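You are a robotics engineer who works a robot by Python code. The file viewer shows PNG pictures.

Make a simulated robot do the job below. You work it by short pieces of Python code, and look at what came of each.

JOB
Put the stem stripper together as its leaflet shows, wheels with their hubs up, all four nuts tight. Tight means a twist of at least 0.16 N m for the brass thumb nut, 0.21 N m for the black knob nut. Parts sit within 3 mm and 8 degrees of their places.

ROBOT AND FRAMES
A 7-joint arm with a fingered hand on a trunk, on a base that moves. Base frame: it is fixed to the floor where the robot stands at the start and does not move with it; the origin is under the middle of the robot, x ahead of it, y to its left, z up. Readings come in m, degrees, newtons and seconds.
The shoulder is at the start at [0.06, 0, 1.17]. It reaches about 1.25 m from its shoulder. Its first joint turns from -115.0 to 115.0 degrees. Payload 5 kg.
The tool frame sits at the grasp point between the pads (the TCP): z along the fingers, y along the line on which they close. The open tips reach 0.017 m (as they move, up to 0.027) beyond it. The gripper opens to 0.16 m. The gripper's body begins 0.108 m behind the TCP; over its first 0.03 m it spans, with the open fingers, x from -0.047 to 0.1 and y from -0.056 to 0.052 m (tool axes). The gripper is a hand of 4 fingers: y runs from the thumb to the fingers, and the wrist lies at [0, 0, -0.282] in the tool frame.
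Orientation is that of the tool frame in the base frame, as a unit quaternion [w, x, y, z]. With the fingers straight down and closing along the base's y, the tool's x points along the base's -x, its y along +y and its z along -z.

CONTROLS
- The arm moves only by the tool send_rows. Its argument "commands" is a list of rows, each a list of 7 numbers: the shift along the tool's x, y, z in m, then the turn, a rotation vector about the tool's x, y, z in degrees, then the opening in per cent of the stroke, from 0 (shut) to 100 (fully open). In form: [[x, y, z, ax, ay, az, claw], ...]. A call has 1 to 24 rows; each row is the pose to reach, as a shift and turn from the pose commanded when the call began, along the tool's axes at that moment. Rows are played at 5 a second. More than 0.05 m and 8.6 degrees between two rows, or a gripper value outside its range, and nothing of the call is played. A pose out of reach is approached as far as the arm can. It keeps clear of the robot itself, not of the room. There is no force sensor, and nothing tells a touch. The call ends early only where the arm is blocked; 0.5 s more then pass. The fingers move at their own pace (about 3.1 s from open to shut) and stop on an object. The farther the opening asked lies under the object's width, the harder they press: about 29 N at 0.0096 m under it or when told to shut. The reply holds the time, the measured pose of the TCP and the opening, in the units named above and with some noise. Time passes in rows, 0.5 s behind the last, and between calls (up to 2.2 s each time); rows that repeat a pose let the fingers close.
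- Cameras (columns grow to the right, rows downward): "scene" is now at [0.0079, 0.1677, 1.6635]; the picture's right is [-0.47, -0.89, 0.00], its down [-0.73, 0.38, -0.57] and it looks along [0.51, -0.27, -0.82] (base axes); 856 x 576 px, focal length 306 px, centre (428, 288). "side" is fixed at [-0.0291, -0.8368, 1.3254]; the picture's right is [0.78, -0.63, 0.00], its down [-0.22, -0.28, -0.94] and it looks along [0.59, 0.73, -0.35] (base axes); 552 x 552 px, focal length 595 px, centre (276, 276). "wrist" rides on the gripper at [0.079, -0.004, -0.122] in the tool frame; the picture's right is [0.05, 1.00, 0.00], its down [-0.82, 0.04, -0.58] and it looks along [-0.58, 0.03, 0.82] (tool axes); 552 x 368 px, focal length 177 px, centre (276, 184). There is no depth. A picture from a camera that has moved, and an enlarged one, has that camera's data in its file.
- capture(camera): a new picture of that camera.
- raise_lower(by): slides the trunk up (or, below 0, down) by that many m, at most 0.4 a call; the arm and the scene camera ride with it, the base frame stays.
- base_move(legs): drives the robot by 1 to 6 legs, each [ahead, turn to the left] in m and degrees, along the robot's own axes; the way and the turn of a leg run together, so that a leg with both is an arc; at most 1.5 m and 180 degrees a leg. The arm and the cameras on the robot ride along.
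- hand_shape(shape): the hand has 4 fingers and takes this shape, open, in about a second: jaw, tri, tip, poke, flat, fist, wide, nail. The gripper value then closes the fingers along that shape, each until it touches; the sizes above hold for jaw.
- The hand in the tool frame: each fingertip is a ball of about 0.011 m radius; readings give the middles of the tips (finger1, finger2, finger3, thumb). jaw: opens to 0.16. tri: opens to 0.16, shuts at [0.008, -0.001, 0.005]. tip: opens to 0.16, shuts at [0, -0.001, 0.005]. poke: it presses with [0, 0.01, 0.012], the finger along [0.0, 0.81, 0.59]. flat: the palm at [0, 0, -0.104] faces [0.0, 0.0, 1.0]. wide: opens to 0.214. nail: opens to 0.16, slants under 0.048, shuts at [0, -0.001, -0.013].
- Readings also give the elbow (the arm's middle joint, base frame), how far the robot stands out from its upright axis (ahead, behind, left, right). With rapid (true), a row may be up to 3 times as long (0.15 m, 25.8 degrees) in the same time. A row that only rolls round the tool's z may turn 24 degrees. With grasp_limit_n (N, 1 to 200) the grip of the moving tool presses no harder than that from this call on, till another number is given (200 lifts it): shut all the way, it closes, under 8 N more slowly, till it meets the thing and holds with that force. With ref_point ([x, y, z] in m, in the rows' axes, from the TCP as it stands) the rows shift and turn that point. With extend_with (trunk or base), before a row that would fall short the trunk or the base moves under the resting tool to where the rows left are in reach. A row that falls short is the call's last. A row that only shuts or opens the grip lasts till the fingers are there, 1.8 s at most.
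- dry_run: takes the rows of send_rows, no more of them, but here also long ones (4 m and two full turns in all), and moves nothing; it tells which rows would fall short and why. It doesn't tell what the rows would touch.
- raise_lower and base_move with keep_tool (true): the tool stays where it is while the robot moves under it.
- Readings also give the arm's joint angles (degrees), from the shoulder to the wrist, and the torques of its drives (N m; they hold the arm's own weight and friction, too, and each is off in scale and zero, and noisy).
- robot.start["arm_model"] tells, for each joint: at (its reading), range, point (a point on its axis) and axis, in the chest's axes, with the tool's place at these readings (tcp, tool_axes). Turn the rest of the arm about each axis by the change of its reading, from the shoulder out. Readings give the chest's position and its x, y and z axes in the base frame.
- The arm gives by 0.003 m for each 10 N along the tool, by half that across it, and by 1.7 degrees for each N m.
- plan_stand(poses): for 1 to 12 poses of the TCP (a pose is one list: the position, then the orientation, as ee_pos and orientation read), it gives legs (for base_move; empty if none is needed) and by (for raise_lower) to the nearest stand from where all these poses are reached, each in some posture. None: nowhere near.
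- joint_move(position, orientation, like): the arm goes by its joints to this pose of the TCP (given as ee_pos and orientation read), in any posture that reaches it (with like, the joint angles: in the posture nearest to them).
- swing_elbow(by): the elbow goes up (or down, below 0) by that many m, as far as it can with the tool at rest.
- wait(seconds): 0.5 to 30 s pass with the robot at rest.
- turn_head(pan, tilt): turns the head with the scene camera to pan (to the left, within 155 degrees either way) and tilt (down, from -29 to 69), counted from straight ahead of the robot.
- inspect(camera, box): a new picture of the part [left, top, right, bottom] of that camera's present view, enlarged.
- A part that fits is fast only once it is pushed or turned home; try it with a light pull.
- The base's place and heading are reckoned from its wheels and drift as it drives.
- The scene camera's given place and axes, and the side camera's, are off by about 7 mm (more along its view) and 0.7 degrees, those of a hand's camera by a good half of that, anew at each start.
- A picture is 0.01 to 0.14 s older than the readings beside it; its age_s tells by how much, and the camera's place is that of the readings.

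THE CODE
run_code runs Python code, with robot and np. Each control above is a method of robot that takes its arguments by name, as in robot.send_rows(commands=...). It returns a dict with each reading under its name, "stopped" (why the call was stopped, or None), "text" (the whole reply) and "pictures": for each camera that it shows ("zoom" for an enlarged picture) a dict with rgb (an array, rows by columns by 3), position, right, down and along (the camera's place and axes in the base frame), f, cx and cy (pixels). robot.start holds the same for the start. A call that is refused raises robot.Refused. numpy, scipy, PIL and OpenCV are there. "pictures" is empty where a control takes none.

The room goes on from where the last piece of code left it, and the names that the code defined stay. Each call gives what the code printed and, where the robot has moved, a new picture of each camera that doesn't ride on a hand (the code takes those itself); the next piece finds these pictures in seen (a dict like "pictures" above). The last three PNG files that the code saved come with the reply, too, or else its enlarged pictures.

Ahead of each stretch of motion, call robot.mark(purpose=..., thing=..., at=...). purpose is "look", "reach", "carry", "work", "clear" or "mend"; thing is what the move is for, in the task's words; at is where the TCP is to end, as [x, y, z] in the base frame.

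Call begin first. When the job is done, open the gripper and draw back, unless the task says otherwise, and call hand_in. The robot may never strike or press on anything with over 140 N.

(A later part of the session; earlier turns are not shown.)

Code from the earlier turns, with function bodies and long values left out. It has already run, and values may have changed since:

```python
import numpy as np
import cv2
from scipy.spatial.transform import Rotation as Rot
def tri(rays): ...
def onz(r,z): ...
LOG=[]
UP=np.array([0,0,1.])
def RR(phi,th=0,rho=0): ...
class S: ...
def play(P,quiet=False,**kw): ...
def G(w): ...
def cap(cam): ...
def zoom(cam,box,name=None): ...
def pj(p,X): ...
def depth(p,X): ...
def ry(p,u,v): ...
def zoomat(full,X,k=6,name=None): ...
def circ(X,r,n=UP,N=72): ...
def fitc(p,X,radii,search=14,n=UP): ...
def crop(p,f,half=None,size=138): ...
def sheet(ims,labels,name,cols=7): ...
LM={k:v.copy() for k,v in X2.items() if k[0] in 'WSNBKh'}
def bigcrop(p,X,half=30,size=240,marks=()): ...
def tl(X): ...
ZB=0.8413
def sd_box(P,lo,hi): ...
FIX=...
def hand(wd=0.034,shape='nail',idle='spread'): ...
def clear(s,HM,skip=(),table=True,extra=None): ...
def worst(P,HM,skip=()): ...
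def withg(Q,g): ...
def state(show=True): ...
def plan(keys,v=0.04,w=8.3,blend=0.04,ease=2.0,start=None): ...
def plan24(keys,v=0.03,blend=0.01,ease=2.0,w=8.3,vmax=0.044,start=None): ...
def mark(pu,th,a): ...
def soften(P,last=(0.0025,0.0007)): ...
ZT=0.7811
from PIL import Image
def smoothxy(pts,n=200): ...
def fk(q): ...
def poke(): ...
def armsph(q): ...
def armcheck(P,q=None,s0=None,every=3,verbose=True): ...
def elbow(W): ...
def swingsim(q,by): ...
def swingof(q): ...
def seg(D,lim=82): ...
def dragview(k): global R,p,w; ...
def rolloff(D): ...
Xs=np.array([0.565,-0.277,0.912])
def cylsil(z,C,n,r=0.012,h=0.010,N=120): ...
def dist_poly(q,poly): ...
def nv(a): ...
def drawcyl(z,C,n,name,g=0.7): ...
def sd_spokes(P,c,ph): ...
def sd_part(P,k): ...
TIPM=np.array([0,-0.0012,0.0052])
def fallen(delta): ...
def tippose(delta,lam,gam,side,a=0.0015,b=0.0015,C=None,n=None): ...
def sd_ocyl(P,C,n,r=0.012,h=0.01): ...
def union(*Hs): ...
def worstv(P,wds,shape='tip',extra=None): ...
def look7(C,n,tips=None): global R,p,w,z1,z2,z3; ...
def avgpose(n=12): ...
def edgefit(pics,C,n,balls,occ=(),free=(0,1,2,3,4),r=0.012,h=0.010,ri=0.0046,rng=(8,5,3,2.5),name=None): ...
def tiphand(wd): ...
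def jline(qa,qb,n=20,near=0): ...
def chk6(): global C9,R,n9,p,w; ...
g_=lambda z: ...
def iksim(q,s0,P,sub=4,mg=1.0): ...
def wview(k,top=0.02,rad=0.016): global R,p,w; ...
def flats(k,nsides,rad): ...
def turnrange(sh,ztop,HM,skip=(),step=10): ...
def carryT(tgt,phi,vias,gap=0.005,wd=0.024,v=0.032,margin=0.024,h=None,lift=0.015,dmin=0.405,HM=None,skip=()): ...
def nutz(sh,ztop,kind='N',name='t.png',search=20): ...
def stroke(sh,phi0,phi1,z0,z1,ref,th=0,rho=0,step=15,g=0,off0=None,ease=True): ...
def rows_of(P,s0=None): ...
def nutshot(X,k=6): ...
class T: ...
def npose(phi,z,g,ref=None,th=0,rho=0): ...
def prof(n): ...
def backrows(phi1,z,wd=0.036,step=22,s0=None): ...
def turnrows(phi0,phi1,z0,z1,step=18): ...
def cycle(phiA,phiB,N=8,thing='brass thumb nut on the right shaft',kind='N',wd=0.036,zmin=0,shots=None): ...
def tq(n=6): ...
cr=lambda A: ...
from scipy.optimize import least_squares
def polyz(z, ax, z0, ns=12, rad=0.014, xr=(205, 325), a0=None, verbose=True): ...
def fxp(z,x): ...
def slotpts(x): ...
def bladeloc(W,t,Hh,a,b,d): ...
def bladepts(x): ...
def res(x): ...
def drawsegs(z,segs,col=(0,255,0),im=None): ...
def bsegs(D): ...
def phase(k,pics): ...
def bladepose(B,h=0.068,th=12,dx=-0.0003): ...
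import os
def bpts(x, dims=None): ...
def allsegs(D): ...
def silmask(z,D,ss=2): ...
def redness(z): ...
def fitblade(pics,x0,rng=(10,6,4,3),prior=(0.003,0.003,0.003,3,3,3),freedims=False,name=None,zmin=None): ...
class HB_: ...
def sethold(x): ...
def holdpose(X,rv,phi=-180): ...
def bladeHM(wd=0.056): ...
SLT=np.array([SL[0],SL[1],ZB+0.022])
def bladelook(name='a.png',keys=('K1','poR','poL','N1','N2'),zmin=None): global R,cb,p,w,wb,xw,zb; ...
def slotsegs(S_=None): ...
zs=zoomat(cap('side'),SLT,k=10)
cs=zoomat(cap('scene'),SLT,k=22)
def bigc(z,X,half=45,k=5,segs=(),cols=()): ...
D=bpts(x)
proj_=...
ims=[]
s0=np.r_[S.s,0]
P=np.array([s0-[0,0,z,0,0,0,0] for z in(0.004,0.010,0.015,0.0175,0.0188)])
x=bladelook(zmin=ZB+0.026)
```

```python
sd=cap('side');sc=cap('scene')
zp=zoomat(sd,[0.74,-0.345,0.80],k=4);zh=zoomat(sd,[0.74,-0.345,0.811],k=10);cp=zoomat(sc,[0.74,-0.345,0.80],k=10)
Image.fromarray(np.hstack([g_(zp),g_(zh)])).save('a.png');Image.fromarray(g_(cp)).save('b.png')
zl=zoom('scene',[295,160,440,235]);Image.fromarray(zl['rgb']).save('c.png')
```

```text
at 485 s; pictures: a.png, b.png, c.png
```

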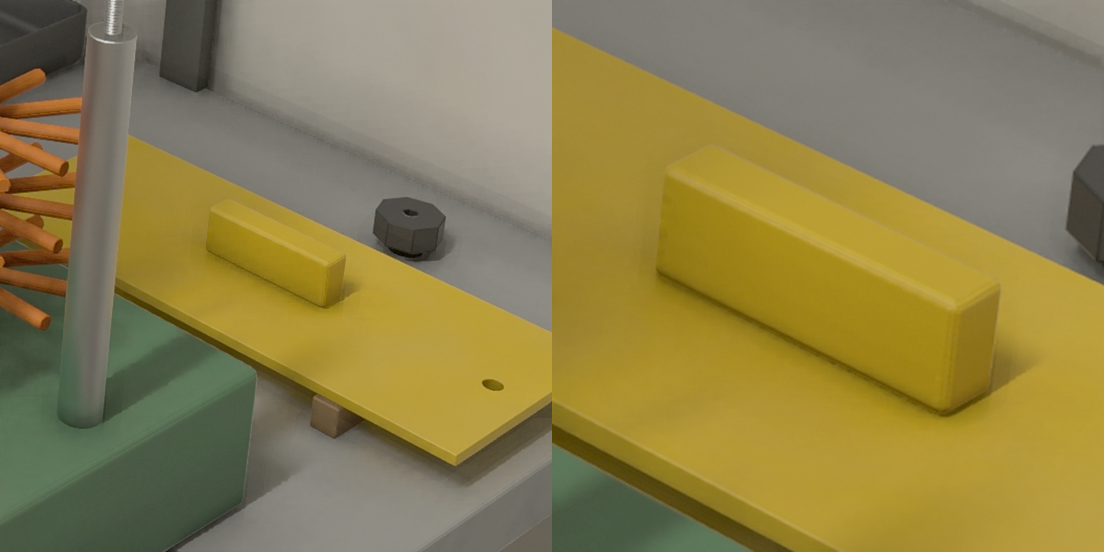

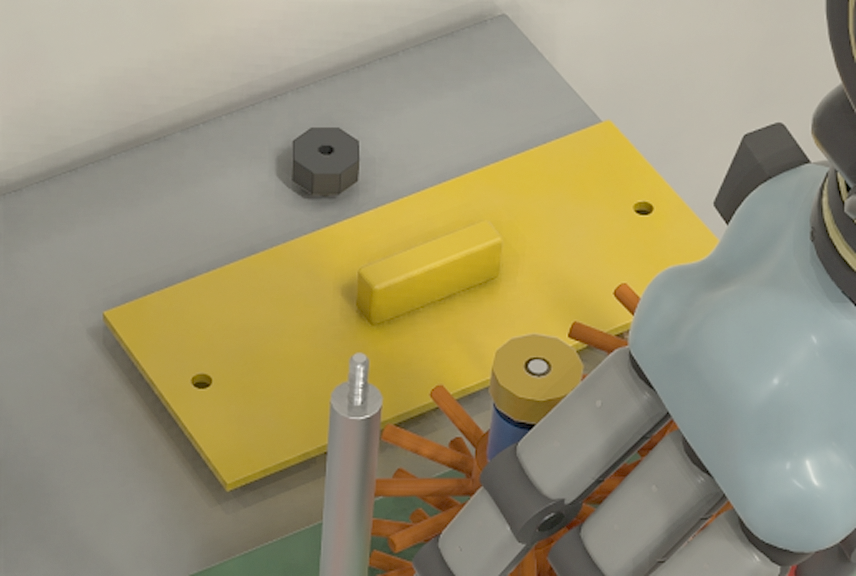

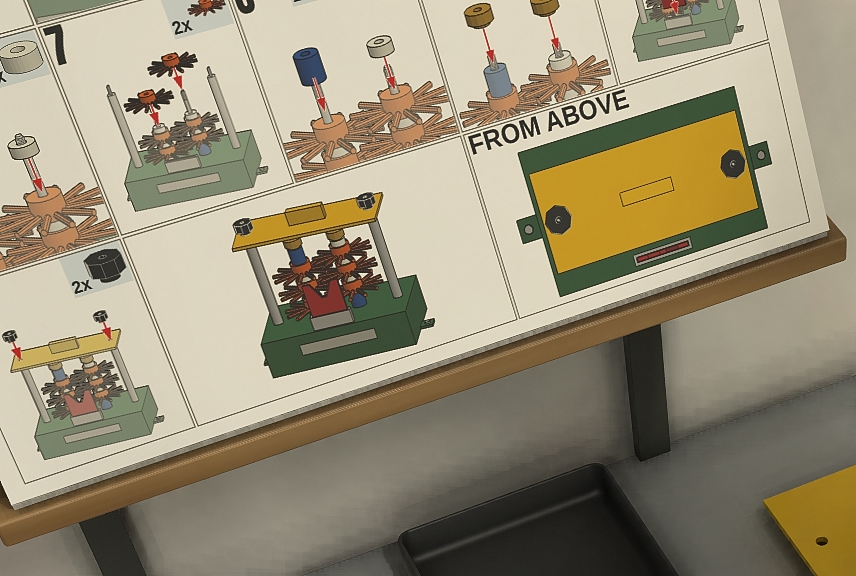

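```python
PC=(LM['hL']+LM['hR'])/2;pyaw=-np.degrees(np.arctan2(LM['hL'][0]-LM['hR'][0],LM['hL'][1]-LM['hR'][1]));print(PC,pyaw)
def boxpts(c,yaw,a,b,z0,z1):
    Rz=Rot.from_euler('z',yaw,degrees=True).as_matrix();D={}
    for k,(i,j) in dict(FL=(-1,1),BL=(1,1),BR=(1,-1),FR=(-1,-1)).items():
        D[k]=c+Rz@np.array([i*a/2,j*b/2,z1]);D[k+'b']=c+Rz@np.array([i*a/2,j*b/2,z0])
    return D
oh=[(zh,dict(FL=(111,168),BL=(163,143),BR=(450,284),FR=(400,312),FLb=(104,270),FRb=(394,417),BRb=(441,391))),(cp,dict(BL=(356,268),BR=(490,221),FR=(504,239),FL=(372,292),FLb=(372,325),FRb=(500,275)))]
def res(x):
    D=boxpts(PC+[x[0],x[1],0],pyaw,x[2],x[3],0,x[4]);return np.concatenate([(pj(z,D[k])-uv)*depth(z,D[k])/z['f']*1000 for z,o in oh for k,uv in o.items()])
s=least_squares(res,[0,0,0.016,0.066,0.022],x_scale=1e-3);print('handle',(s.x*1000).round(1),s.fun.std())
op=[(zp,dict(FR=(456,457),FRb=(455,467))),(cp,dict(BL=(103,314),BR=(609,121),FL=(227,485),FLb=(227,492)))]
def res(x):
    D=boxpts(PC,pyaw,x[0],x[1],-x[2],0);return np.concatenate([(pj(z,D[k])-uv)*depth(z,D[k])/z['f']*1000 for z,o in op for k,uv in o.items()])
s=least_squares(res,[0.105,0.24,0.005],x_scale=1e-3);print('plate',(s.x*1000).round(1),s.fun.std())
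for k,z in(('hL',cp),('hR',cp),('hR',zp)):
    f=fitc(z,LM[k],[0.004],10);print(k,onz(ry(z,*f['uv']),0.8001),f['s'],f['q'])
```

```text
[ 0.7403 -0.3444  0.8001] -0.33970473031440795
handle [-0.   0.4 12.8 59.7 20.8] 0.6268799692990813
plate [103.9 239.6   5.2] 0.6646459921030544
hL [ 0.7399 -0.2409  0.8001] [0.9974] 1.0
hR [ 0.7396 -0.4471  0.8001] [0.9896] 0.9861111111111112
hR [ 0.7395 -0.4469  0.8001] [0.9731] 1.0
at 485 s; pictures: none, as the robot has not moved
```

```python
S.ep=np.zeros(3);S.eR=np.eye(3)
FIX['blade2']=lambda P:sd_box(P,[0.4845,-0.323,ZB],[0.489,-0.263,ZB+0.075])
FIX['plate']=lambda P:np.minimum(sd_box(P,[0.688,-0.465,ZT],[0.793,-0.225,0.8001]),sd_box(P,[0.7335,-0.3745,0.8],[0.747,-0.3145,0.821]))
s0=S.s.copy();gA=G(0.069);mid=np.array([0.50,-0.305,1.062,-160,5,-2])
PA=plan([np.r_[s0+[-0.004,0,0.02,0,0,0],gA],np.r_[s0+[-0.008,0,0.06,0,0,0],gA],np.r_[0.48,-0.297,1.03,-170,8,-2,gA],np.r_[mid,gA]],v=0.03,blend=0.02,start=np.r_[s0,gA]);PA=np.vstack([np.r_[s0,gA],PA])
worst(PA,hand(0.069,'tip'));worst(PA[2:],hand(0.069,'tip'));qa=armcheck(PA)
print('shape change',[(round(float(c[0])*1000),c[1],str(c[2])) for c in clear(mid,union(hand(0.16,'tip'),hand(0.16,'jaw'),hand(0.11,'jaw')))[:3]])
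goalP=np.r_[PC+[0,0,0.0152]-RR(-90+pyaw,0,-2.5)@TIPM,-90+pyaw,0,-2.5];pre=goalP+[0,0,0.026,0,0,0]
PB=plan24(withg(np.array([[0.60,-0.33,1.065,-130,2,-2],[0.70,-0.343,1.03,-102,0,-2.5],[0.738,-0.344,0.93,-91,0,-2.5],pre]),G(0.030)),v=0.028,blend=0.05,start=np.r_[mid,G(0.03)])
wds=np.maximum(0.16-0.0095*np.arange(len(PB)),0.03);worstv(PB,wds,'jaw');armcheck(PB,qa[-1],mid);print(PA.round(3),PB.round(3))
```

```text
rows 9 worst [('blade2', 4, 'f2', 0.0), ('W2', 5, 'thumb', 0.0), ('W6', 7, 'f2', 0.7), ('W1', 7, 'thumb', 1.7), ('poL', 27, 'f3', 2.3)]
rows 7 worst [('W1', 8, 'thumb', 0.0), ('blade2', 12, 'thumb', 0.0), ('W6', 15, 'f2', 0.0), ('W2', 23, 'thumb', 0.0), ('poL', 27, 'f3', 0.3)]
 arm: [('poR', 217, 0), ('poL', 225, 0), ('shR', 232, 0), ('shL', 235, 0)] end q [ 93.  33.  69. 120. 146. -50.  66.] elbow [ 0.09 -0.29  1.59] limit margin [18. 49. 78. 16. 18. 65. 77.] min|j6| 20 max step 6
shape change [(36, 'poR', 'thumb'), (65, 'poL', 'f3'), (77, 'N2', 'thumb')]
rows 16 [('plate', 16.0, 'thumb', 15), ('poR', 34.6, 'thumb', 0), ('shelf', 51.8, 'palm', 10.5), ('table', 52.2, 'f1', 15), ('K2', 53.1, 'thumb', 14.5), ('poL', 58.1, 'f3', 1.5)]
 arm: [('leaf', 83, 15), ('shelf', 87, 15), ('wall', 133, 15), ('poR', 150, 15)] end q [ 60.  70.  58.  84. 117. -65.  12.] elbow [ 0.33 -0.39  1.32] limit margin [ 20.  52.  78.  28.  19.  43. 107.] min|j6| 51 max step 6
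[[   0.484   -0.293    0.913 -180.192   11.12    -1.868   43.125]
 [   0.483   -0.293    0.92  -180.192   11.12    -1.868   43.125]
 [   0.48    -0.293    0.939 -180.192   11.12    -1.868   43.125]
 [   0.477   -0.293    0.965 -179.911   11.034   -1.871   43.125]
 [   0.477   -0.294    0.99  -177.104   10.175   -1.908   43.125]
 [   0.479   -0.296    1.016 -172.443    8.749   -1.967   43.125]
 [   0.487   -0.3      1.04  -166.657    6.998   -1.999   43.125]
 [   0.497   -0.304    1.057 -161.668    5.5     -2.      43.125]
 [   0.5     -0.305    1.062 -160.       5.      -2.      43.125]] [[   0.507   -0.307    1.062 -157.948    4.795   -2.      18.75 ]
 [   0.527   -0.312    1.063 -151.823    4.182   -2.      18.75 ]
 [   0.554   -0.319    1.064 -143.679    3.368   -2.      18.75 ]
 [   0.582   -0.325    1.063 -135.593    2.596   -2.023   18.75 ]
 [   0.609   -0.33     1.059 -127.675    1.901   -2.084   18.75 ]
 [   0.636   -0.335    1.052 -120.02     1.293   -2.182   18.75 ]
 [   0.662   -0.338    1.043 -112.677    0.766   -2.308   18.75 ]
 [   0.686   -0.341    1.029 -105.987    0.342   -2.414   18.75 ]
 [   0.705   -0.343    1.008 -100.612    0.083   -2.479   18.75 ]
 [   0.718   -0.343    0.984  -96.897    0.      -2.5     18.75 ]
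 [   0.727   -0.344    0.957  -94.185    0.      -2.5     18.75 ]
 [   0.734   -0.344    0.93   -92.133    0.      -2.5     18.75 ]
 [   0.738   -0.344    0.902  -90.917    0.      -2.5     18.75 ]
 [   0.739   -0.344    0.874  -90.56     0.      -2.5     18.75 ]
 [   0.739   -0.344    0.854  -90.395    0.      -2.5     18.75 ]
 [   0.739   -0.344    0.847  -90.34     0.      -2.5     18.75 ]]
at 485 s; pictures: none, as the robot has not moved
```

```python
mark('clear','red blade',mid);r=play(PA,quiet=True)
mark('reach','yellow plate',goalP);r=robot.hand_shape(shape='jaw');S.g=100;LOG.append(r);print(r['stopped'],r['fingertips'])
r=play(PB,grasp_limit_n=15)
w,p,R=state();Image.fromarray(g_(w)).resize((1104,736)).save('a.png')
zb=zoomat(cap('side'),[0.487,-0.293,0.88],k=6);cb=zoomat(cap('scene'),[0.487,-0.293,0.88],k=16)
x=fitblade([zb,cb],np.r_[0.487,-0.2929,ZB,0,0,-0.4],name='b.png',zmin=ZB+0.026)
for sh in('shL','shR'): nutz(sh,0.9721,name='t2.png')
os.remove('t2.png')
```

```text
None [[0.0297, 0.0919, 0.0063], [0.0001, 0.089, 0.0071], [-0.0292, 0.0921, 0.0063], [0.0002, -0.091, 0.0046]]
t 492.7 stopped None pos [0.7393, -0.3441, 0.847] q [-0.015, -0.703, 0.711, 0.018] w 0.0303
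 tips [[0.0303, 0.0247, 0.0058], [-0.0005, 0.0252, 0.006], [-0.0303, 0.0247, 0.0053], [-0.0001, -0.0276, 0.0039]]
 j [59.5, 70.5, 58.0, 83.4, 116.7, -65.2, 12.1] tq [-1.73, -52.41, 17.8, -9.02, 0.01, -0.26, -0.35] chest 1.1782 elbow [0.333, -0.3899, 1.3211]
 err mm [-0.001   0.3238  0.425 ] deg [ 0.2294  0.1732 -0.3136]
cmd [  0.7393  -0.3444   0.8466 -90.3397   0.      -2.5   ] read-cmd mm [ 0.1 -0.1 -0.2] deg [ 0.16  0.1  -0.24]
blade [ 0.4868 -0.2926  0.841 ] rot [ 0.06  0.02 -0.15] dims  n 147 med 0.18
shL nut top - stud tip -0.2 mm lateral 0.02 q 0.72
shR nut top - stud tip -0.2 mm lateral 0.01 q 0.72
at 493 s; pictures: scene, side, a.png, b.png
```

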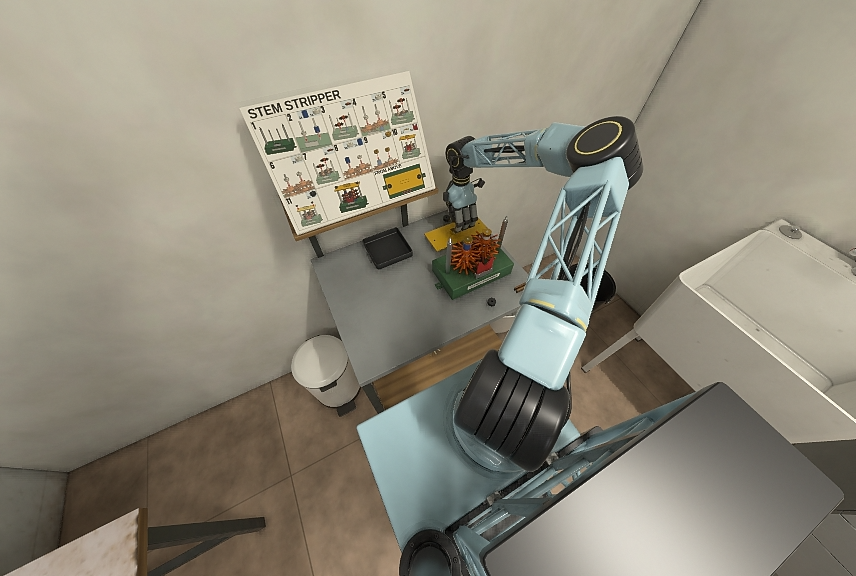

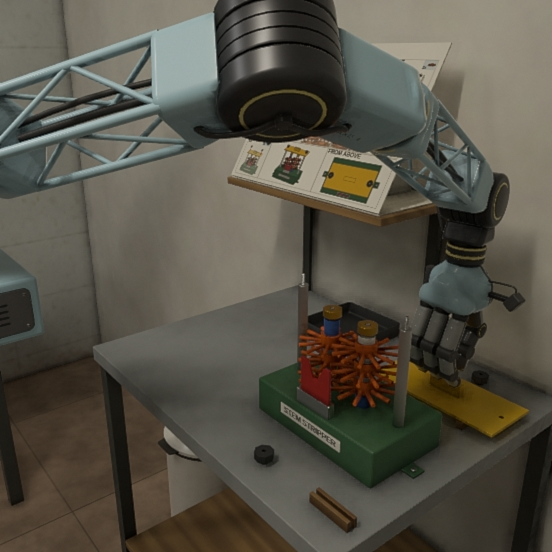

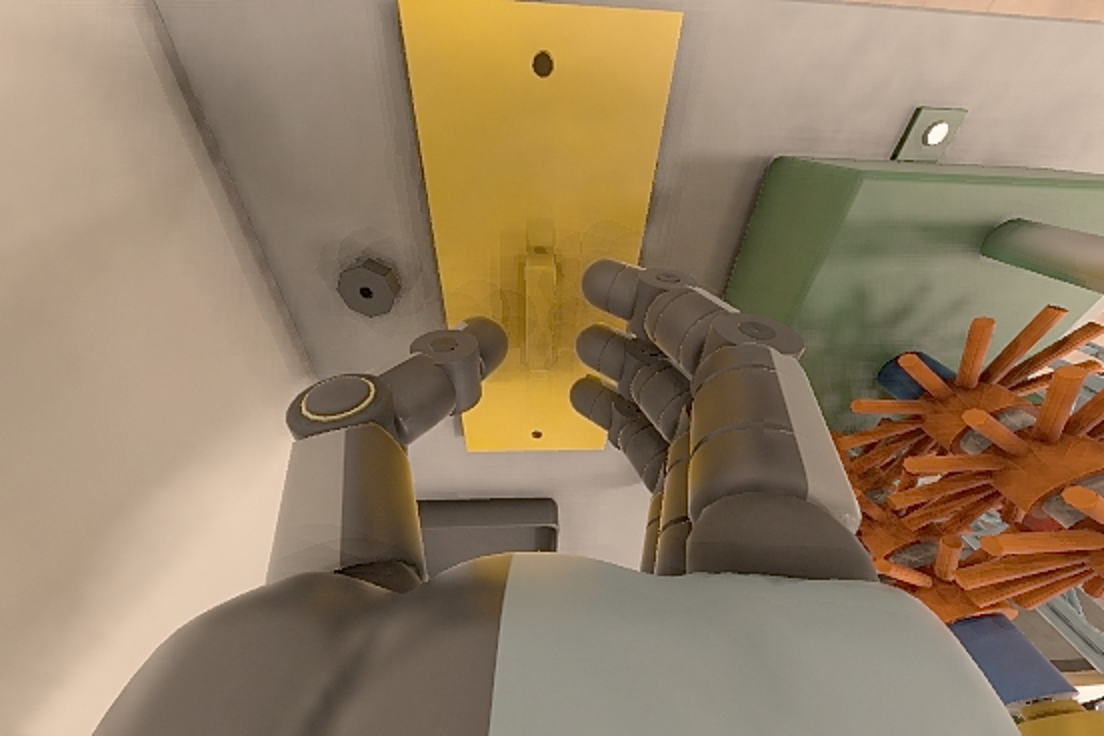

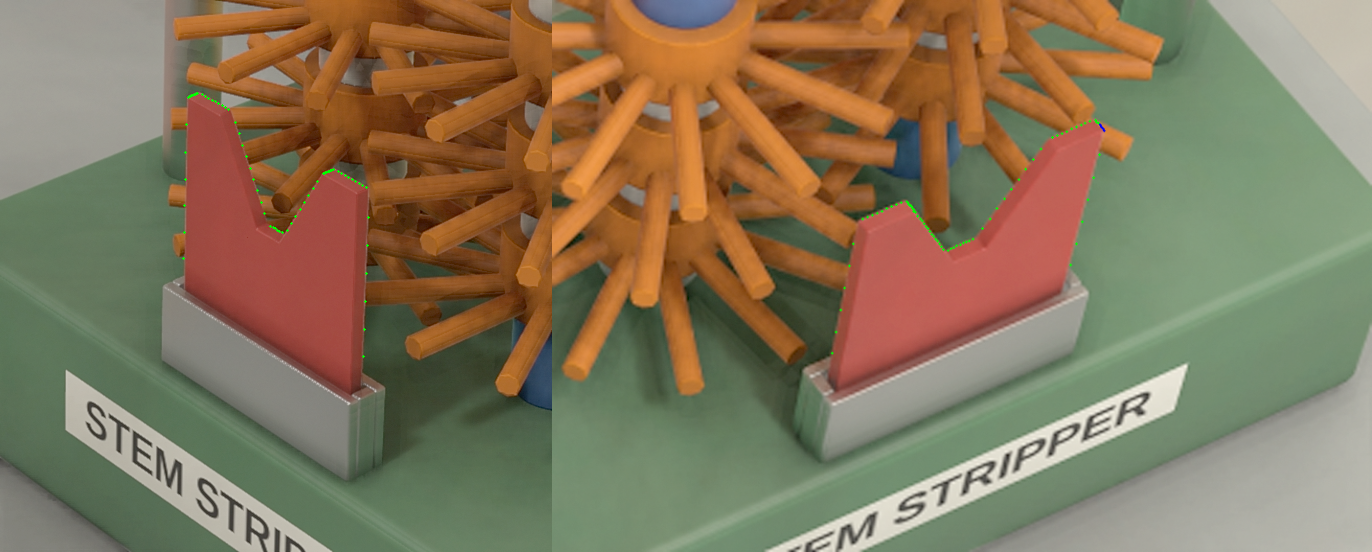

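```python
def holes(w,Xs,search=15):
    out=[];ims=[]
    for X in Xs:
        z=zoomat(w,X);f=fitc(z,X,[0.004],search);out.append(onz(ry(z,*f['uv']),X[2]));ims.append(crop(z,f,size=200));print(out[-1].round(4),((out[-1]-X)*1000).round(1),'q %.2f'%f['q'],f['s'])
    return np.array(out),ims
hh,ims=holes(w,[LM['hL'],LM['hR']]);sheet(ims,['L','R'],'a.png')
c=PC.copy();c[:2]+=0.7*(np.array([0.3,0.7])@(hh-[LM['hL'],LM['hR']]))[:2]
goalP=np.r_[c+[0,0,0.0152]-RR(-90+pyaw,0,-2.5)@TIPM-0.6*S.ep,-90+pyaw+0.1,0,-2.5];print(goalP)
P=np.array([np.r_[goalP+[0,0,z,0,0,0],G(0.030)] for z in(0.019,0.008,0.002,0.0)]+[np.r_[goalP,0]]*3)
mark('reach','yellow plate',goalP)
r=play(P,grasp_limit_n=15)
w,p,R=state();Image.fromarray(g_(w)).resize((1104,736)).save('b.png')
Image.fromarray(np.hstack([g_(zoomat(cap('side'),PC+[0,0,0.01],k=7)),g_(zoomat(cap('scene'),PC+[0,0,0.01],k=14))[:552]])).save('c.png')
```

```text
[ 0.7397 -0.2425  0.8002] [-1.2 -1.1  0. ] q 1.00 [1.0209]
[ 0.7397 -0.4474  0.8001] [0.1 0.1 0. ] q 0.93 [0.9384]
[  0.739   -0.3446   0.8206 -90.2397   0.      -2.5   ]
t 495.3 stopped None pos [0.7393, -0.3458, 0.8194] q [-0.015, -0.707, 0.707, 0.016] w 0.0109
 tips [[0.0297, 0.0123, 0.0059], [-0.0002, 0.0143, 0.006], [-0.03, 0.0136, 0.0058], [-0.0004, -0.0187, 0.0044]]
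 j [59.0, 72.2, 56.8, 82.9, 115.5, -63.8, 12.0] tq [-2.46, -52.92, 17.91, -9.02, 0.05, -0.41, -0.39] chest 1.1781 elbow [0.3413, -0.3958, 1.3096]
 err mm [ 0.2525 -1.2158 -1.2413] deg [0.081  0.0117 0.2379]
cmd [  0.739   -0.3446   0.8206 -90.2397   0.      -2.5   ] read-cmd mm [ 1.4 -0.3  0.5] deg [ 0.13  0.07 -0.01]
at 495 s; pictures: scene, side, a.png, b.png, c.png
```

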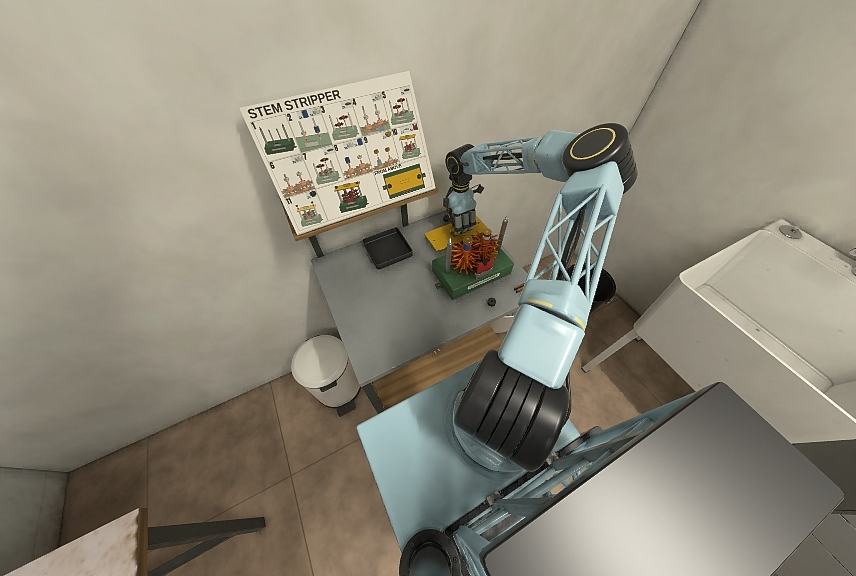

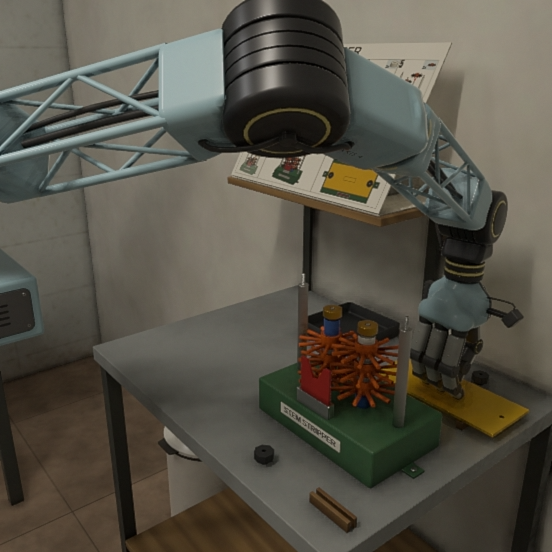

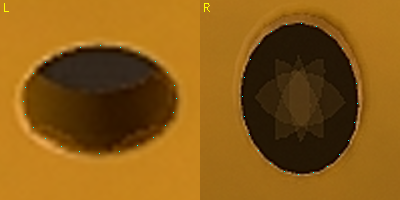

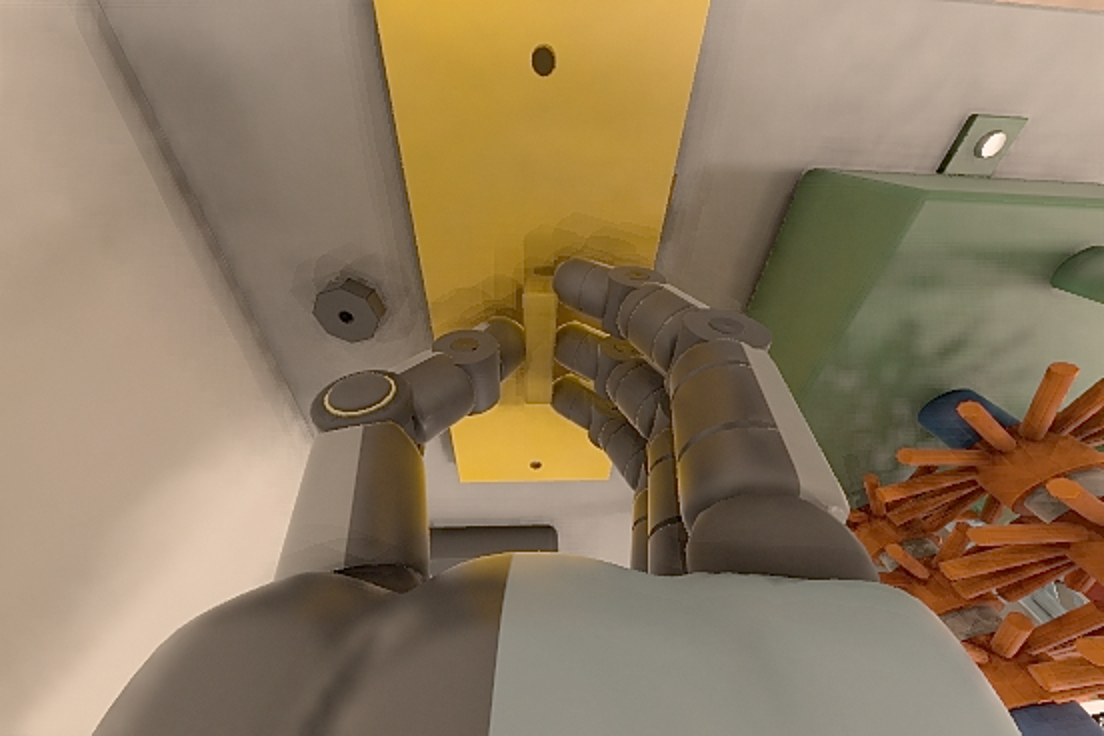

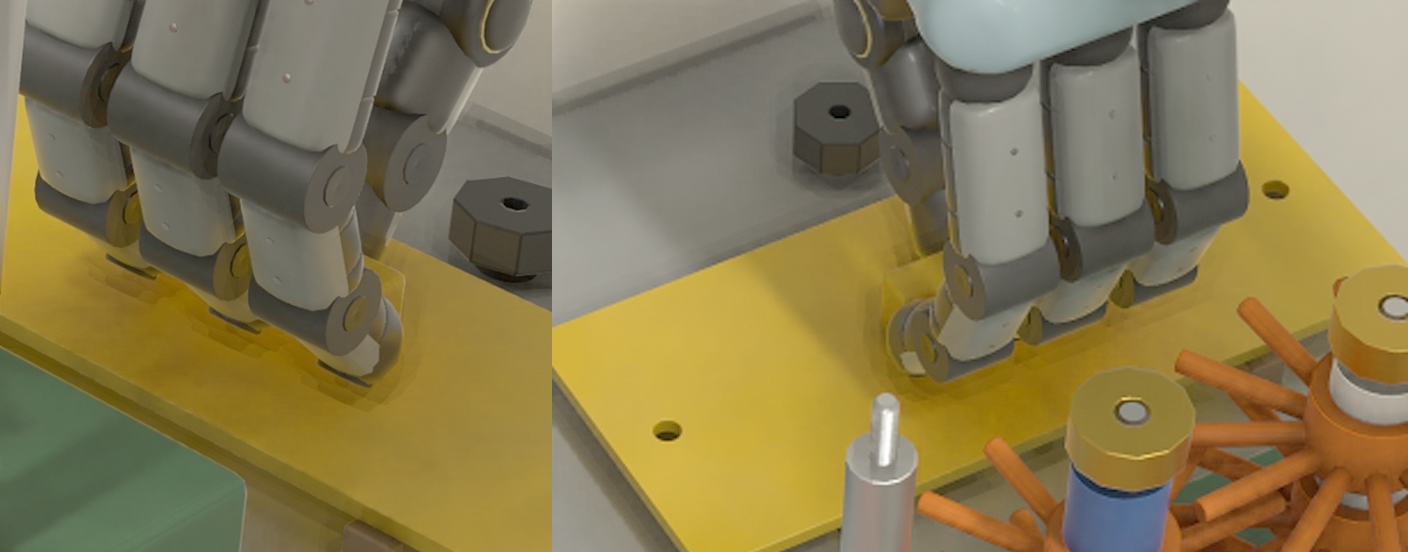

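```python
hh,ims=holes(w,[LM['hL'],LM['hR']])
cs_=cap('scene');h2,_=holes(cs_,[LM['hL'],LM['hR']])
def plateframe(hL,hR,up=UP):
    y=(hL-hR)/np.linalg.norm(hL-hR);x=np.cross(y,up);x/=np.linalg.norm(x);return (hL+hR)/2,np.array([x,y,np.cross(x,y)]).T
c,Rp=plateframe(*hh);c=np.array([c[0],hh[1][1]+0.103,c[2]]);HB_.R=R.T@Rp;HB_.p=tl(c);print(HB_.p,np.degrees(Rot.from_matrix(Rp).as_rotvec()))
S.ep=np.zeros(3);S.eR=np.eye(3)
FIX['plate']=lambda P:sd_box(P,[0.70,-0.42,ZT],[0.78,-0.27,0.795])
def plateHM():
    A,lab=hand(0.012,'jaw');B=[np.r_[HB_.p+HB_.R@[x,y,-0.0025],0.0025] for x in np.linspace(-0.0495,0.0495,12) for y in np.linspace(-0.1175,0.1175,26)]
    return np.vstack([A,B]),np.r_[lab,['part']*len(B)]
PO=(LM['poL']+LM['poR'])/2;oyaw=-np.degrees(np.arctan2(*(LM['poL']-LM['poR'])[:2]));print(PO,oyaw)
goal=holdpose(PO+[0,0,0.009],[0,0,oyaw],-90);s0=S.s.copy();HM=plateHM()
def mixs(a,z): return np.r_[s0[:2]+(goal[:2]-s0[:2])*a,z,s0[3:]+(goal[3:]-s0[3:])*min(1,a*2)]
P=plan(withg(np.array([mixs(0,s0[2]+0.05),mixs(0.15,0.97),mixs(0.42,goal[2]+0.022),mixs(0.9,goal[2]+0.024),goal+[0,0,0.008,0,0,0],goal]),0),v=0.026,blend=0.035,ease=3.0);P=soften(P);worst(P[2:-4],HM);armcheck(P);print(P.round(4))
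```

```text
[ 0.7406 -0.2407  0.8002] [-0.2  0.8  0. ] q 1.00 [1.0186]
[ 0.7412 -0.4465  0.8001] [1.6 0.9 0. ] q 0.68 [0.9785]
[ 0.7402 -0.241   0.8002] [-0.7  0.4  0. ] q 1.00 [0.9721]
[ 0.7411 -0.4471  0.8001] [1.4 0.3 0. ] q 1.00 [0.951]
[-0.0012 -0.0021  0.0207] [0.0401 0.0001 0.1604]
[ 0.5507 -0.2933  1.0083] -0.4194199575291912
rows 13 worst [('poL', 26, 'part', 12.0), ('poR', 26, 'part', 12.0), ('shelf', 29, 'part', 9.7), ('plate', 37, 'part', 0.0), ('K2', 43, 'part', 0.0)]
 arm: [('shelf', 81, 0), ('leaf', 85, 2), ('wall', 132, 0), ('poR', 132, 0)] end q [ 83.  48.  74. 113. 128. -66.  15.] elbow [ 0.14 -0.37  1.51] limit margin [ 28.  65.  72.  34.  35.  42. 157.] min|j6| 64 max step 4
[[  0.739   -0.3446   0.8249 -90.2397   0.      -2.5      0.    ]
 [  0.739   -0.3446   0.8374 -90.2397   0.      -2.5      0.    ]
 [  0.7385  -0.3444   0.8584 -90.2433   0.0006  -2.5004   0.    ]
 [  0.7347  -0.3434   0.8832 -90.2668   0.0042  -2.5031   0.    ]
 [  0.7285  -0.3418   0.9074 -90.3052   0.0102  -2.5075   0.    ]
 [  0.7216  -0.34     0.9315 -90.3481   0.0169  -2.5124   0.    ]
 [  0.7141  -0.338    0.9553 -90.3949   0.0242  -2.5178   0.    ]
 [  0.7046  -0.3355   0.9784 -90.4539   0.0334  -2.5245   0.    ]
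 [  0.6932  -0.3325   1.0006 -90.5248   0.0445  -2.5326   0.    ]
 [  0.6809  -0.3292   1.0222 -90.6014   0.0565  -2.5414   0.    ]
 [  0.6672  -0.3256   1.0428 -90.6763   0.0682  -2.5499   0.    ]
 [  0.6472  -0.3203   1.0567 -90.737    0.0776  -2.5569   0.    ]
 [  0.6234  -0.314    1.0608 -90.7725   0.0832  -2.561    0.    ]
 [  0.5992  -0.3076   1.0613 -90.7977   0.0871  -2.5638   0.    ]
 [  0.575   -0.3012   1.0599 -90.8204   0.0907  -2.5664   0.    ]
 [  0.5567  -0.2964   1.052  -90.8295   0.0921  -2.5675   0.    ]
 [  0.5495  -0.2945   1.0405 -90.8295   0.0921  -2.5675   0.    ]
 [  0.5495  -0.2945   1.0387 -90.8295   0.0921  -2.5675   0.    ]
 [  0.5495  -0.2945   1.038  -90.8295   0.0921  -2.5675   0.    ]]
at 495 s; pictures: 1502_zoom.png, 1504_zoom.png, 1505_zoom.png
```

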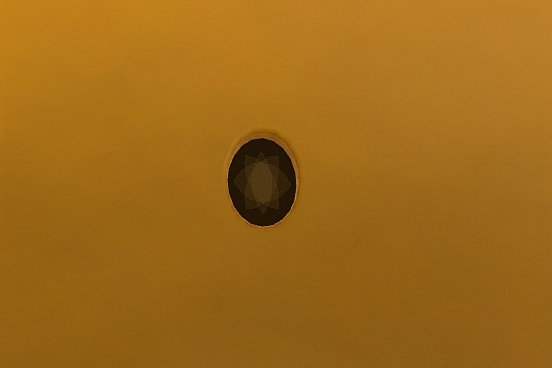

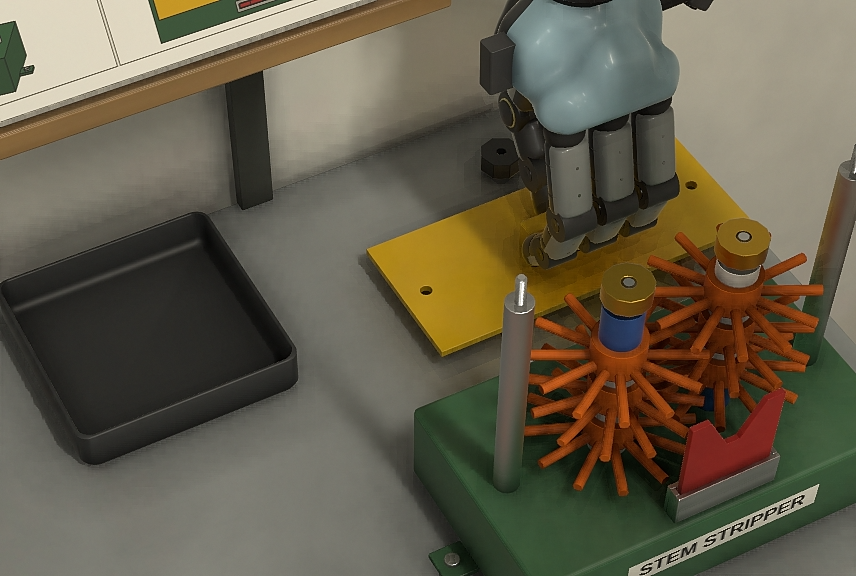

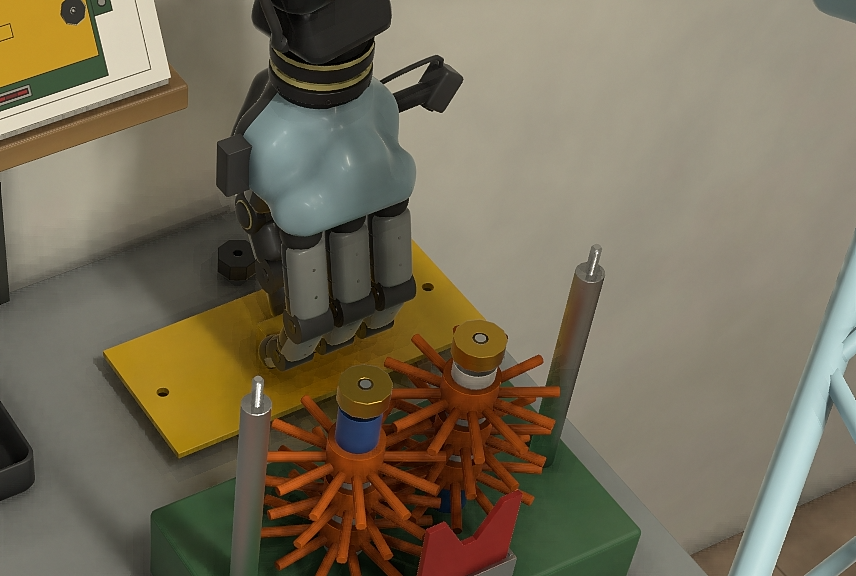

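```python
mark('carry','yellow plate',goal)
r=play(P)
def platelook(name='a.png'):
    global w,p,R,Xs,PICS
    w,p,R=state();c=p+R@HB_.p;Rp=R@HB_.R;Xs=[c+Rp[:,1]*0.103,c-Rp[:,1]*0.103];fulls=[w,cap('side'),cap('scene')];ims=[];ls=[];PICS={};out=[]
    for nm,X,po in zip('LR',Xs,('poL','poR')):
        rays=[]
        for fl,k in zip(fulls,(8,16,28)):
            z=zoomat(fl,X,k=k);f=fitc(z,X,[0.004],20);PICS[nm,fl['cam']]=(z,f);half=0.014*z['f']/depth(z,X);im,uv,kk=bigcrop(z,X-[0,0,0.003],half=half,size=340);im=(255*(im/255.)**0.7).astype('uint8')
            for q in pj(z,circ(LM[po],0.0022,N=12)): x_=(q-uv)*kk+170;cv2.circle(im,(int(x_[0]),int(x_[1])),1,(0,255,0),-1)
            for q in f['pts'][::3]: x_=(q-uv)*kk+170;cv2.circle(im,(int(x_[0]),int(x_[1])),1,(255,0,255),-1)
            ims.append(im);ls.append('%s %s q%.2f s%.2f'%(nm,fl['cam'],f['q'],f['s'][-1]))
            if f['q']>0.6 and abs(f['s'][-1]-1)<0.13: rays.append(ry(z,*f['uv']))
        print(nm,'expected - stud',((X-LM[po])*1000).round(2),end=' ')
        if len(rays)>1: Y,e=tri(rays);print('seen - stud',((Y-LM[po])*1000).round(2),'miss',(np.array(e)*1000).round(2));out.append(Y)
        else: print(len(rays),'ray');out.append(X)
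    sheet(ims,ls,name,3);return np.array(out)
Y=platelook()
Image.fromarray(g_(zoomat(cap('side'),PO,k=2.5))).save('b.png')
```

```text
t 499.2 stopped None pos [0.5504, -0.2955, 1.0373] q [-0.016, -0.703, 0.711, 0.015] w 0.01
 tips [[0.0297, 0.0123, 0.0059], [-0.0002, 0.0143, 0.006], [-0.03, 0.0136, 0.0058], [-0.0001, -0.0179, 0.0048]]
 j [83.6, 47.7, 74.5, 113.5, 127.8, -65.6, 15.1] tq [-2.31, -36.11, 16.8, -12.36, 0.13, -0.4, -0.37] chest 1.1741 elbow [0.1441, -0.3683, 1.5027]
 err mm [ 0.8562 -1.0157 -0.726 ] deg [-0.188  -0.0537  0.1833]
cmd [  0.5495  -0.2945   1.038  -90.8295   0.0921  -2.5675] read-cmd mm [ 1.   0.1 -0.1] deg [-0.12 -0.08  0.08]
L expected - stud [0.36 0.05 8.74] seen - stud [ 0.74 -0.46  8.65] miss [0.18 0.31 0.2 ]
R expected - stud [ 0.66 -0.04  9.21] seen - stud [ 1.05 -0.32 10.09] miss [0.3 0.3]
at 499 s; pictures: scene, side, a.png, b.png
```

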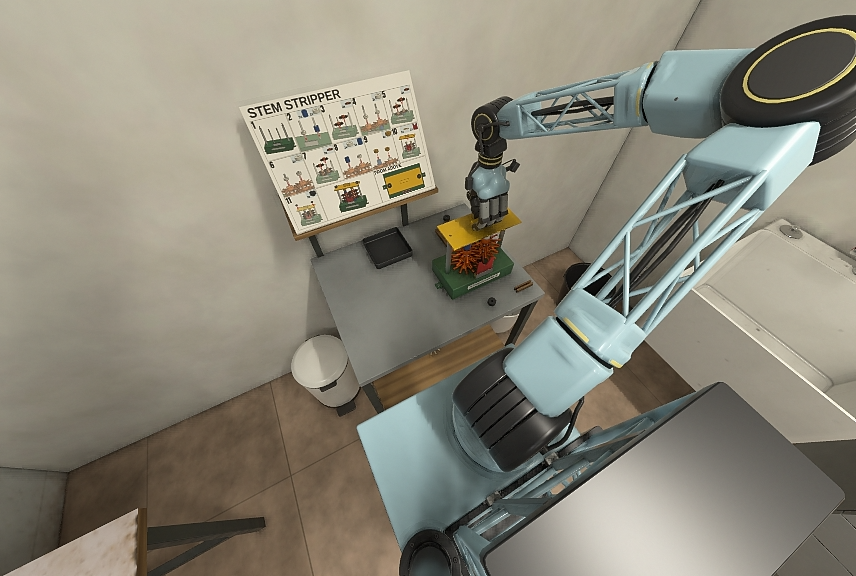

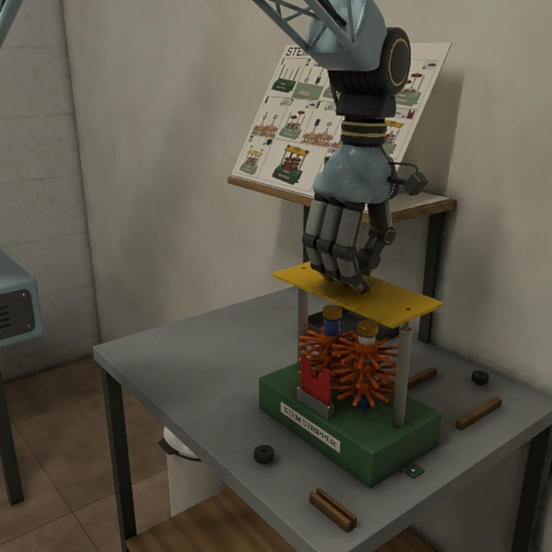

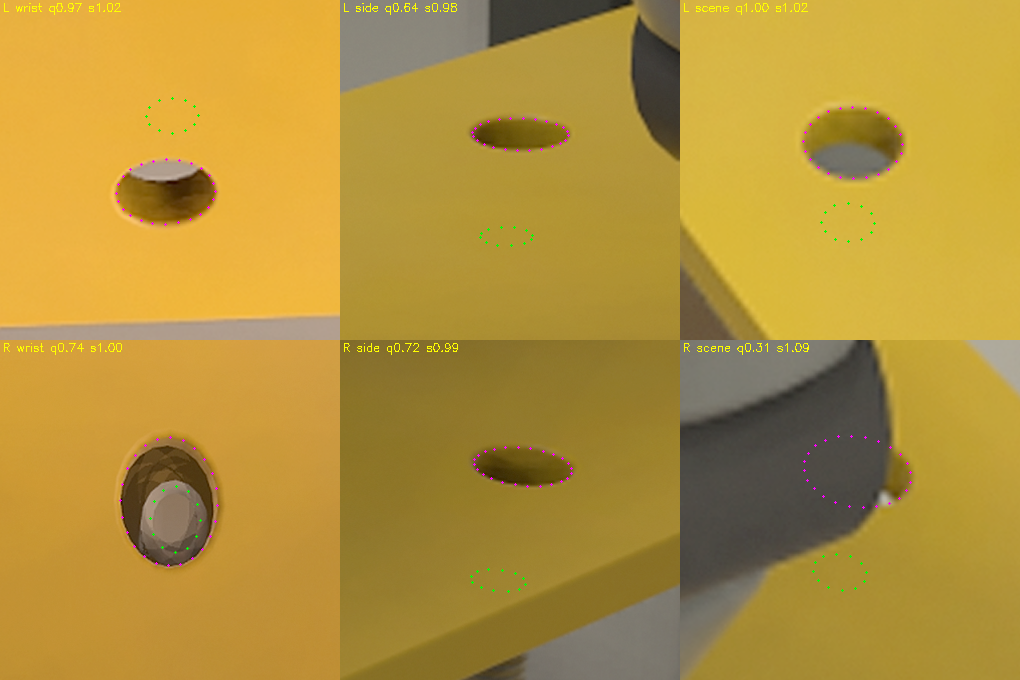

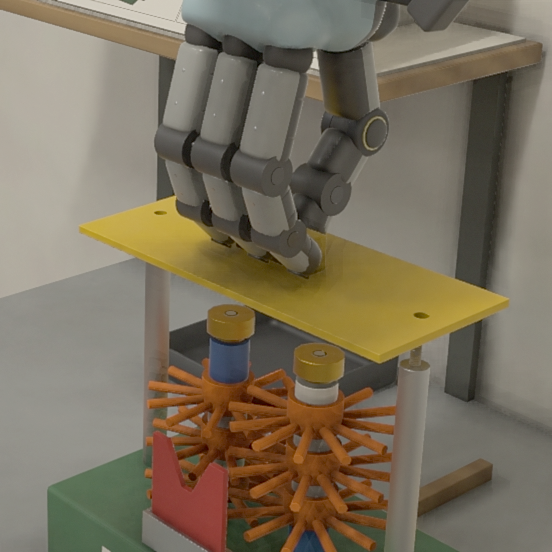

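```python
s0=np.r_[S.s,0];s0[:2]+=[-0.0007,0.0003]
P=np.array([s0-[0,0,z,0,0,0,0] for z in(0.001,0.0035,0.006,0.0085,0.0105)])
mark('carry','yellow plate',s0-[0,0,0.0225,0,0,0,0])
r=play(P)
Y=platelook()
```

```text
t 500.5 stopped None pos [0.5499, -0.2936, 1.0275] q [-0.015, -0.703, 0.711, 0.016] w 0.01
 tips [[0.0297, 0.0123, 0.0059], [-0.0002, 0.0143, 0.006], [-0.03, 0.0136, 0.0058], [-0.0001, -0.0179, 0.0048]]
 j [83.1, 48.2, 73.7, 113.9, 127.1, -64.9, 15.6] tq [-2.18, -37.12, 16.85, -12.0, 0.14, -0.44, -0.39] chest 1.1741 elbow [0.146, -0.3736, 1.501]
 err mm [ 1.0562  0.5843 -0.026 ] deg [-0.026  -0.0549  0.1796]
cmd [  0.5488  -0.2942   1.0275 -90.8295   0.0921  -2.5675] read-cmd mm [ 1.5 -0.1  1.5] deg [-0.01 -0.08  0.06]
L expected - stud [-0.02  0.3  -0.8 ] seen - stud [ 0.15  0.73 -1.48] miss [0.31 0.32 0.08]
R expected - stud [ 0.18  0.21 -0.71] seen - stud [ 0.15  0.34 -0.22] miss [0.3 0.3]
at 500 s; pictures: scene, side, a.png
```

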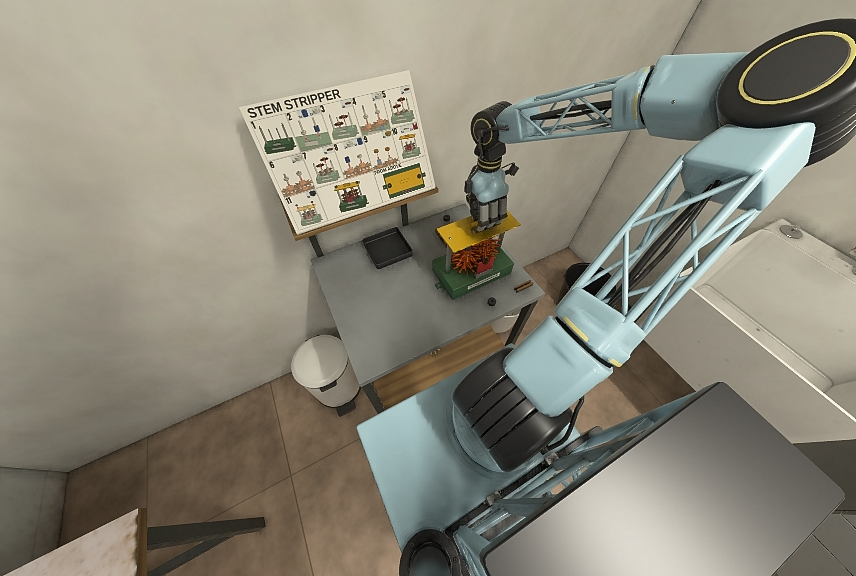

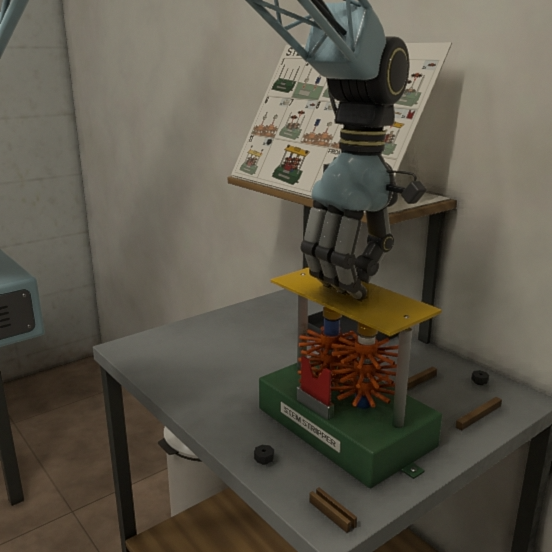

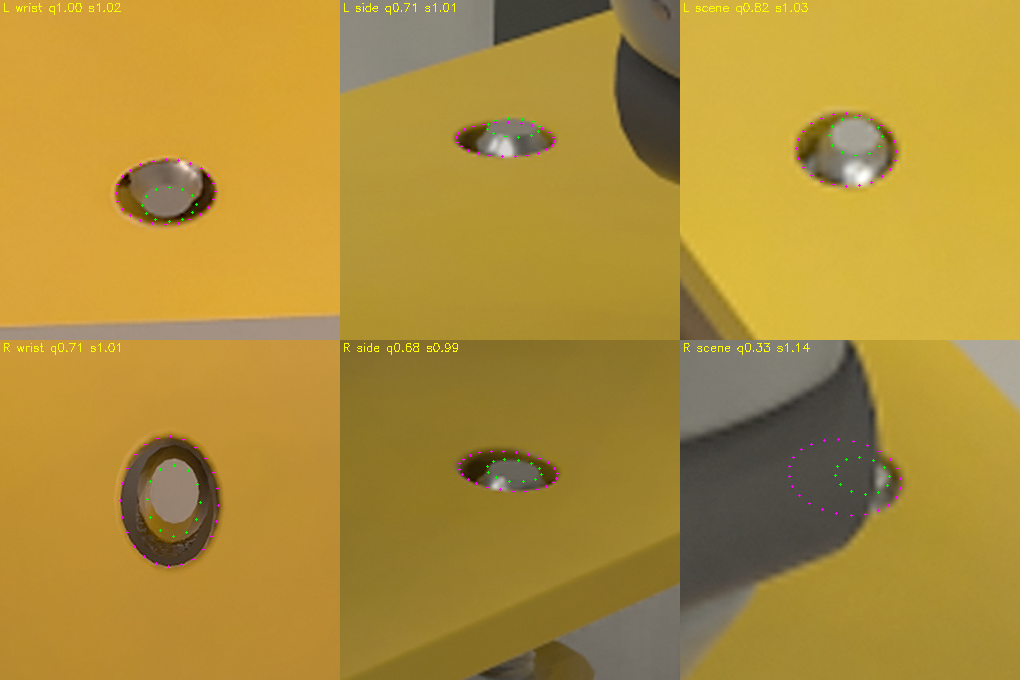

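```python
s0=np.r_[S.s,0];s0[:2]+=[-0.0002,-0.0005]
P=np.array([s0-[0,0,z,0,0,0,0] for z in(0.003,0.0075,0.011,0.0128)])
mark('carry','yellow plate',P[-1])
r=play(P)
Y=platelook()
Image.fromarray(np.hstack([g_(zoomat(cap('side'),PO,k=2.5)),g_(zoomat(cap('side'),LM['poR']-[0,0,0.015],k=10))])).save('b.png')
```

```text
t 501.7 stopped None pos [0.5481, -0.294, 1.0152] q [-0.016, -0.703, 0.711, 0.015] w 0.0101
 tips [[0.0297, 0.0123, 0.0059], [-0.0002, 0.0143, 0.006], [-0.03, 0.0136, 0.0058], [-0.0001, -0.0179, 0.0048]]
 j [82.6, 48.8, 72.6, 114.4, 126.1, -63.9, 16.2] tq [-2.33, -35.99, 15.77, -11.1, -0.02, -0.29, -0.39] chest 1.1741 elbow [0.1511, -0.3784, 1.4938]
 err mm [-0.5438  0.6843  0.474 ] deg [-0.188  -0.0537  0.1833]
cmd [  0.5486  -0.2947   1.0147 -90.8295   0.0921  -2.5675] read-cmd mm [0.2 0.6 2.5] deg [-0.02  0.03  0.12]
L expected - stud [ -1.03   0.15 -13.1 ] seen - stud [ -0.61   0.28 -13.02] miss [0.07 0.08 0.02]
R expected - stud [ -0.6    0.05 -13.  ] 1 ray
at 502 s; pictures: scene, side, a.png, b.png
```

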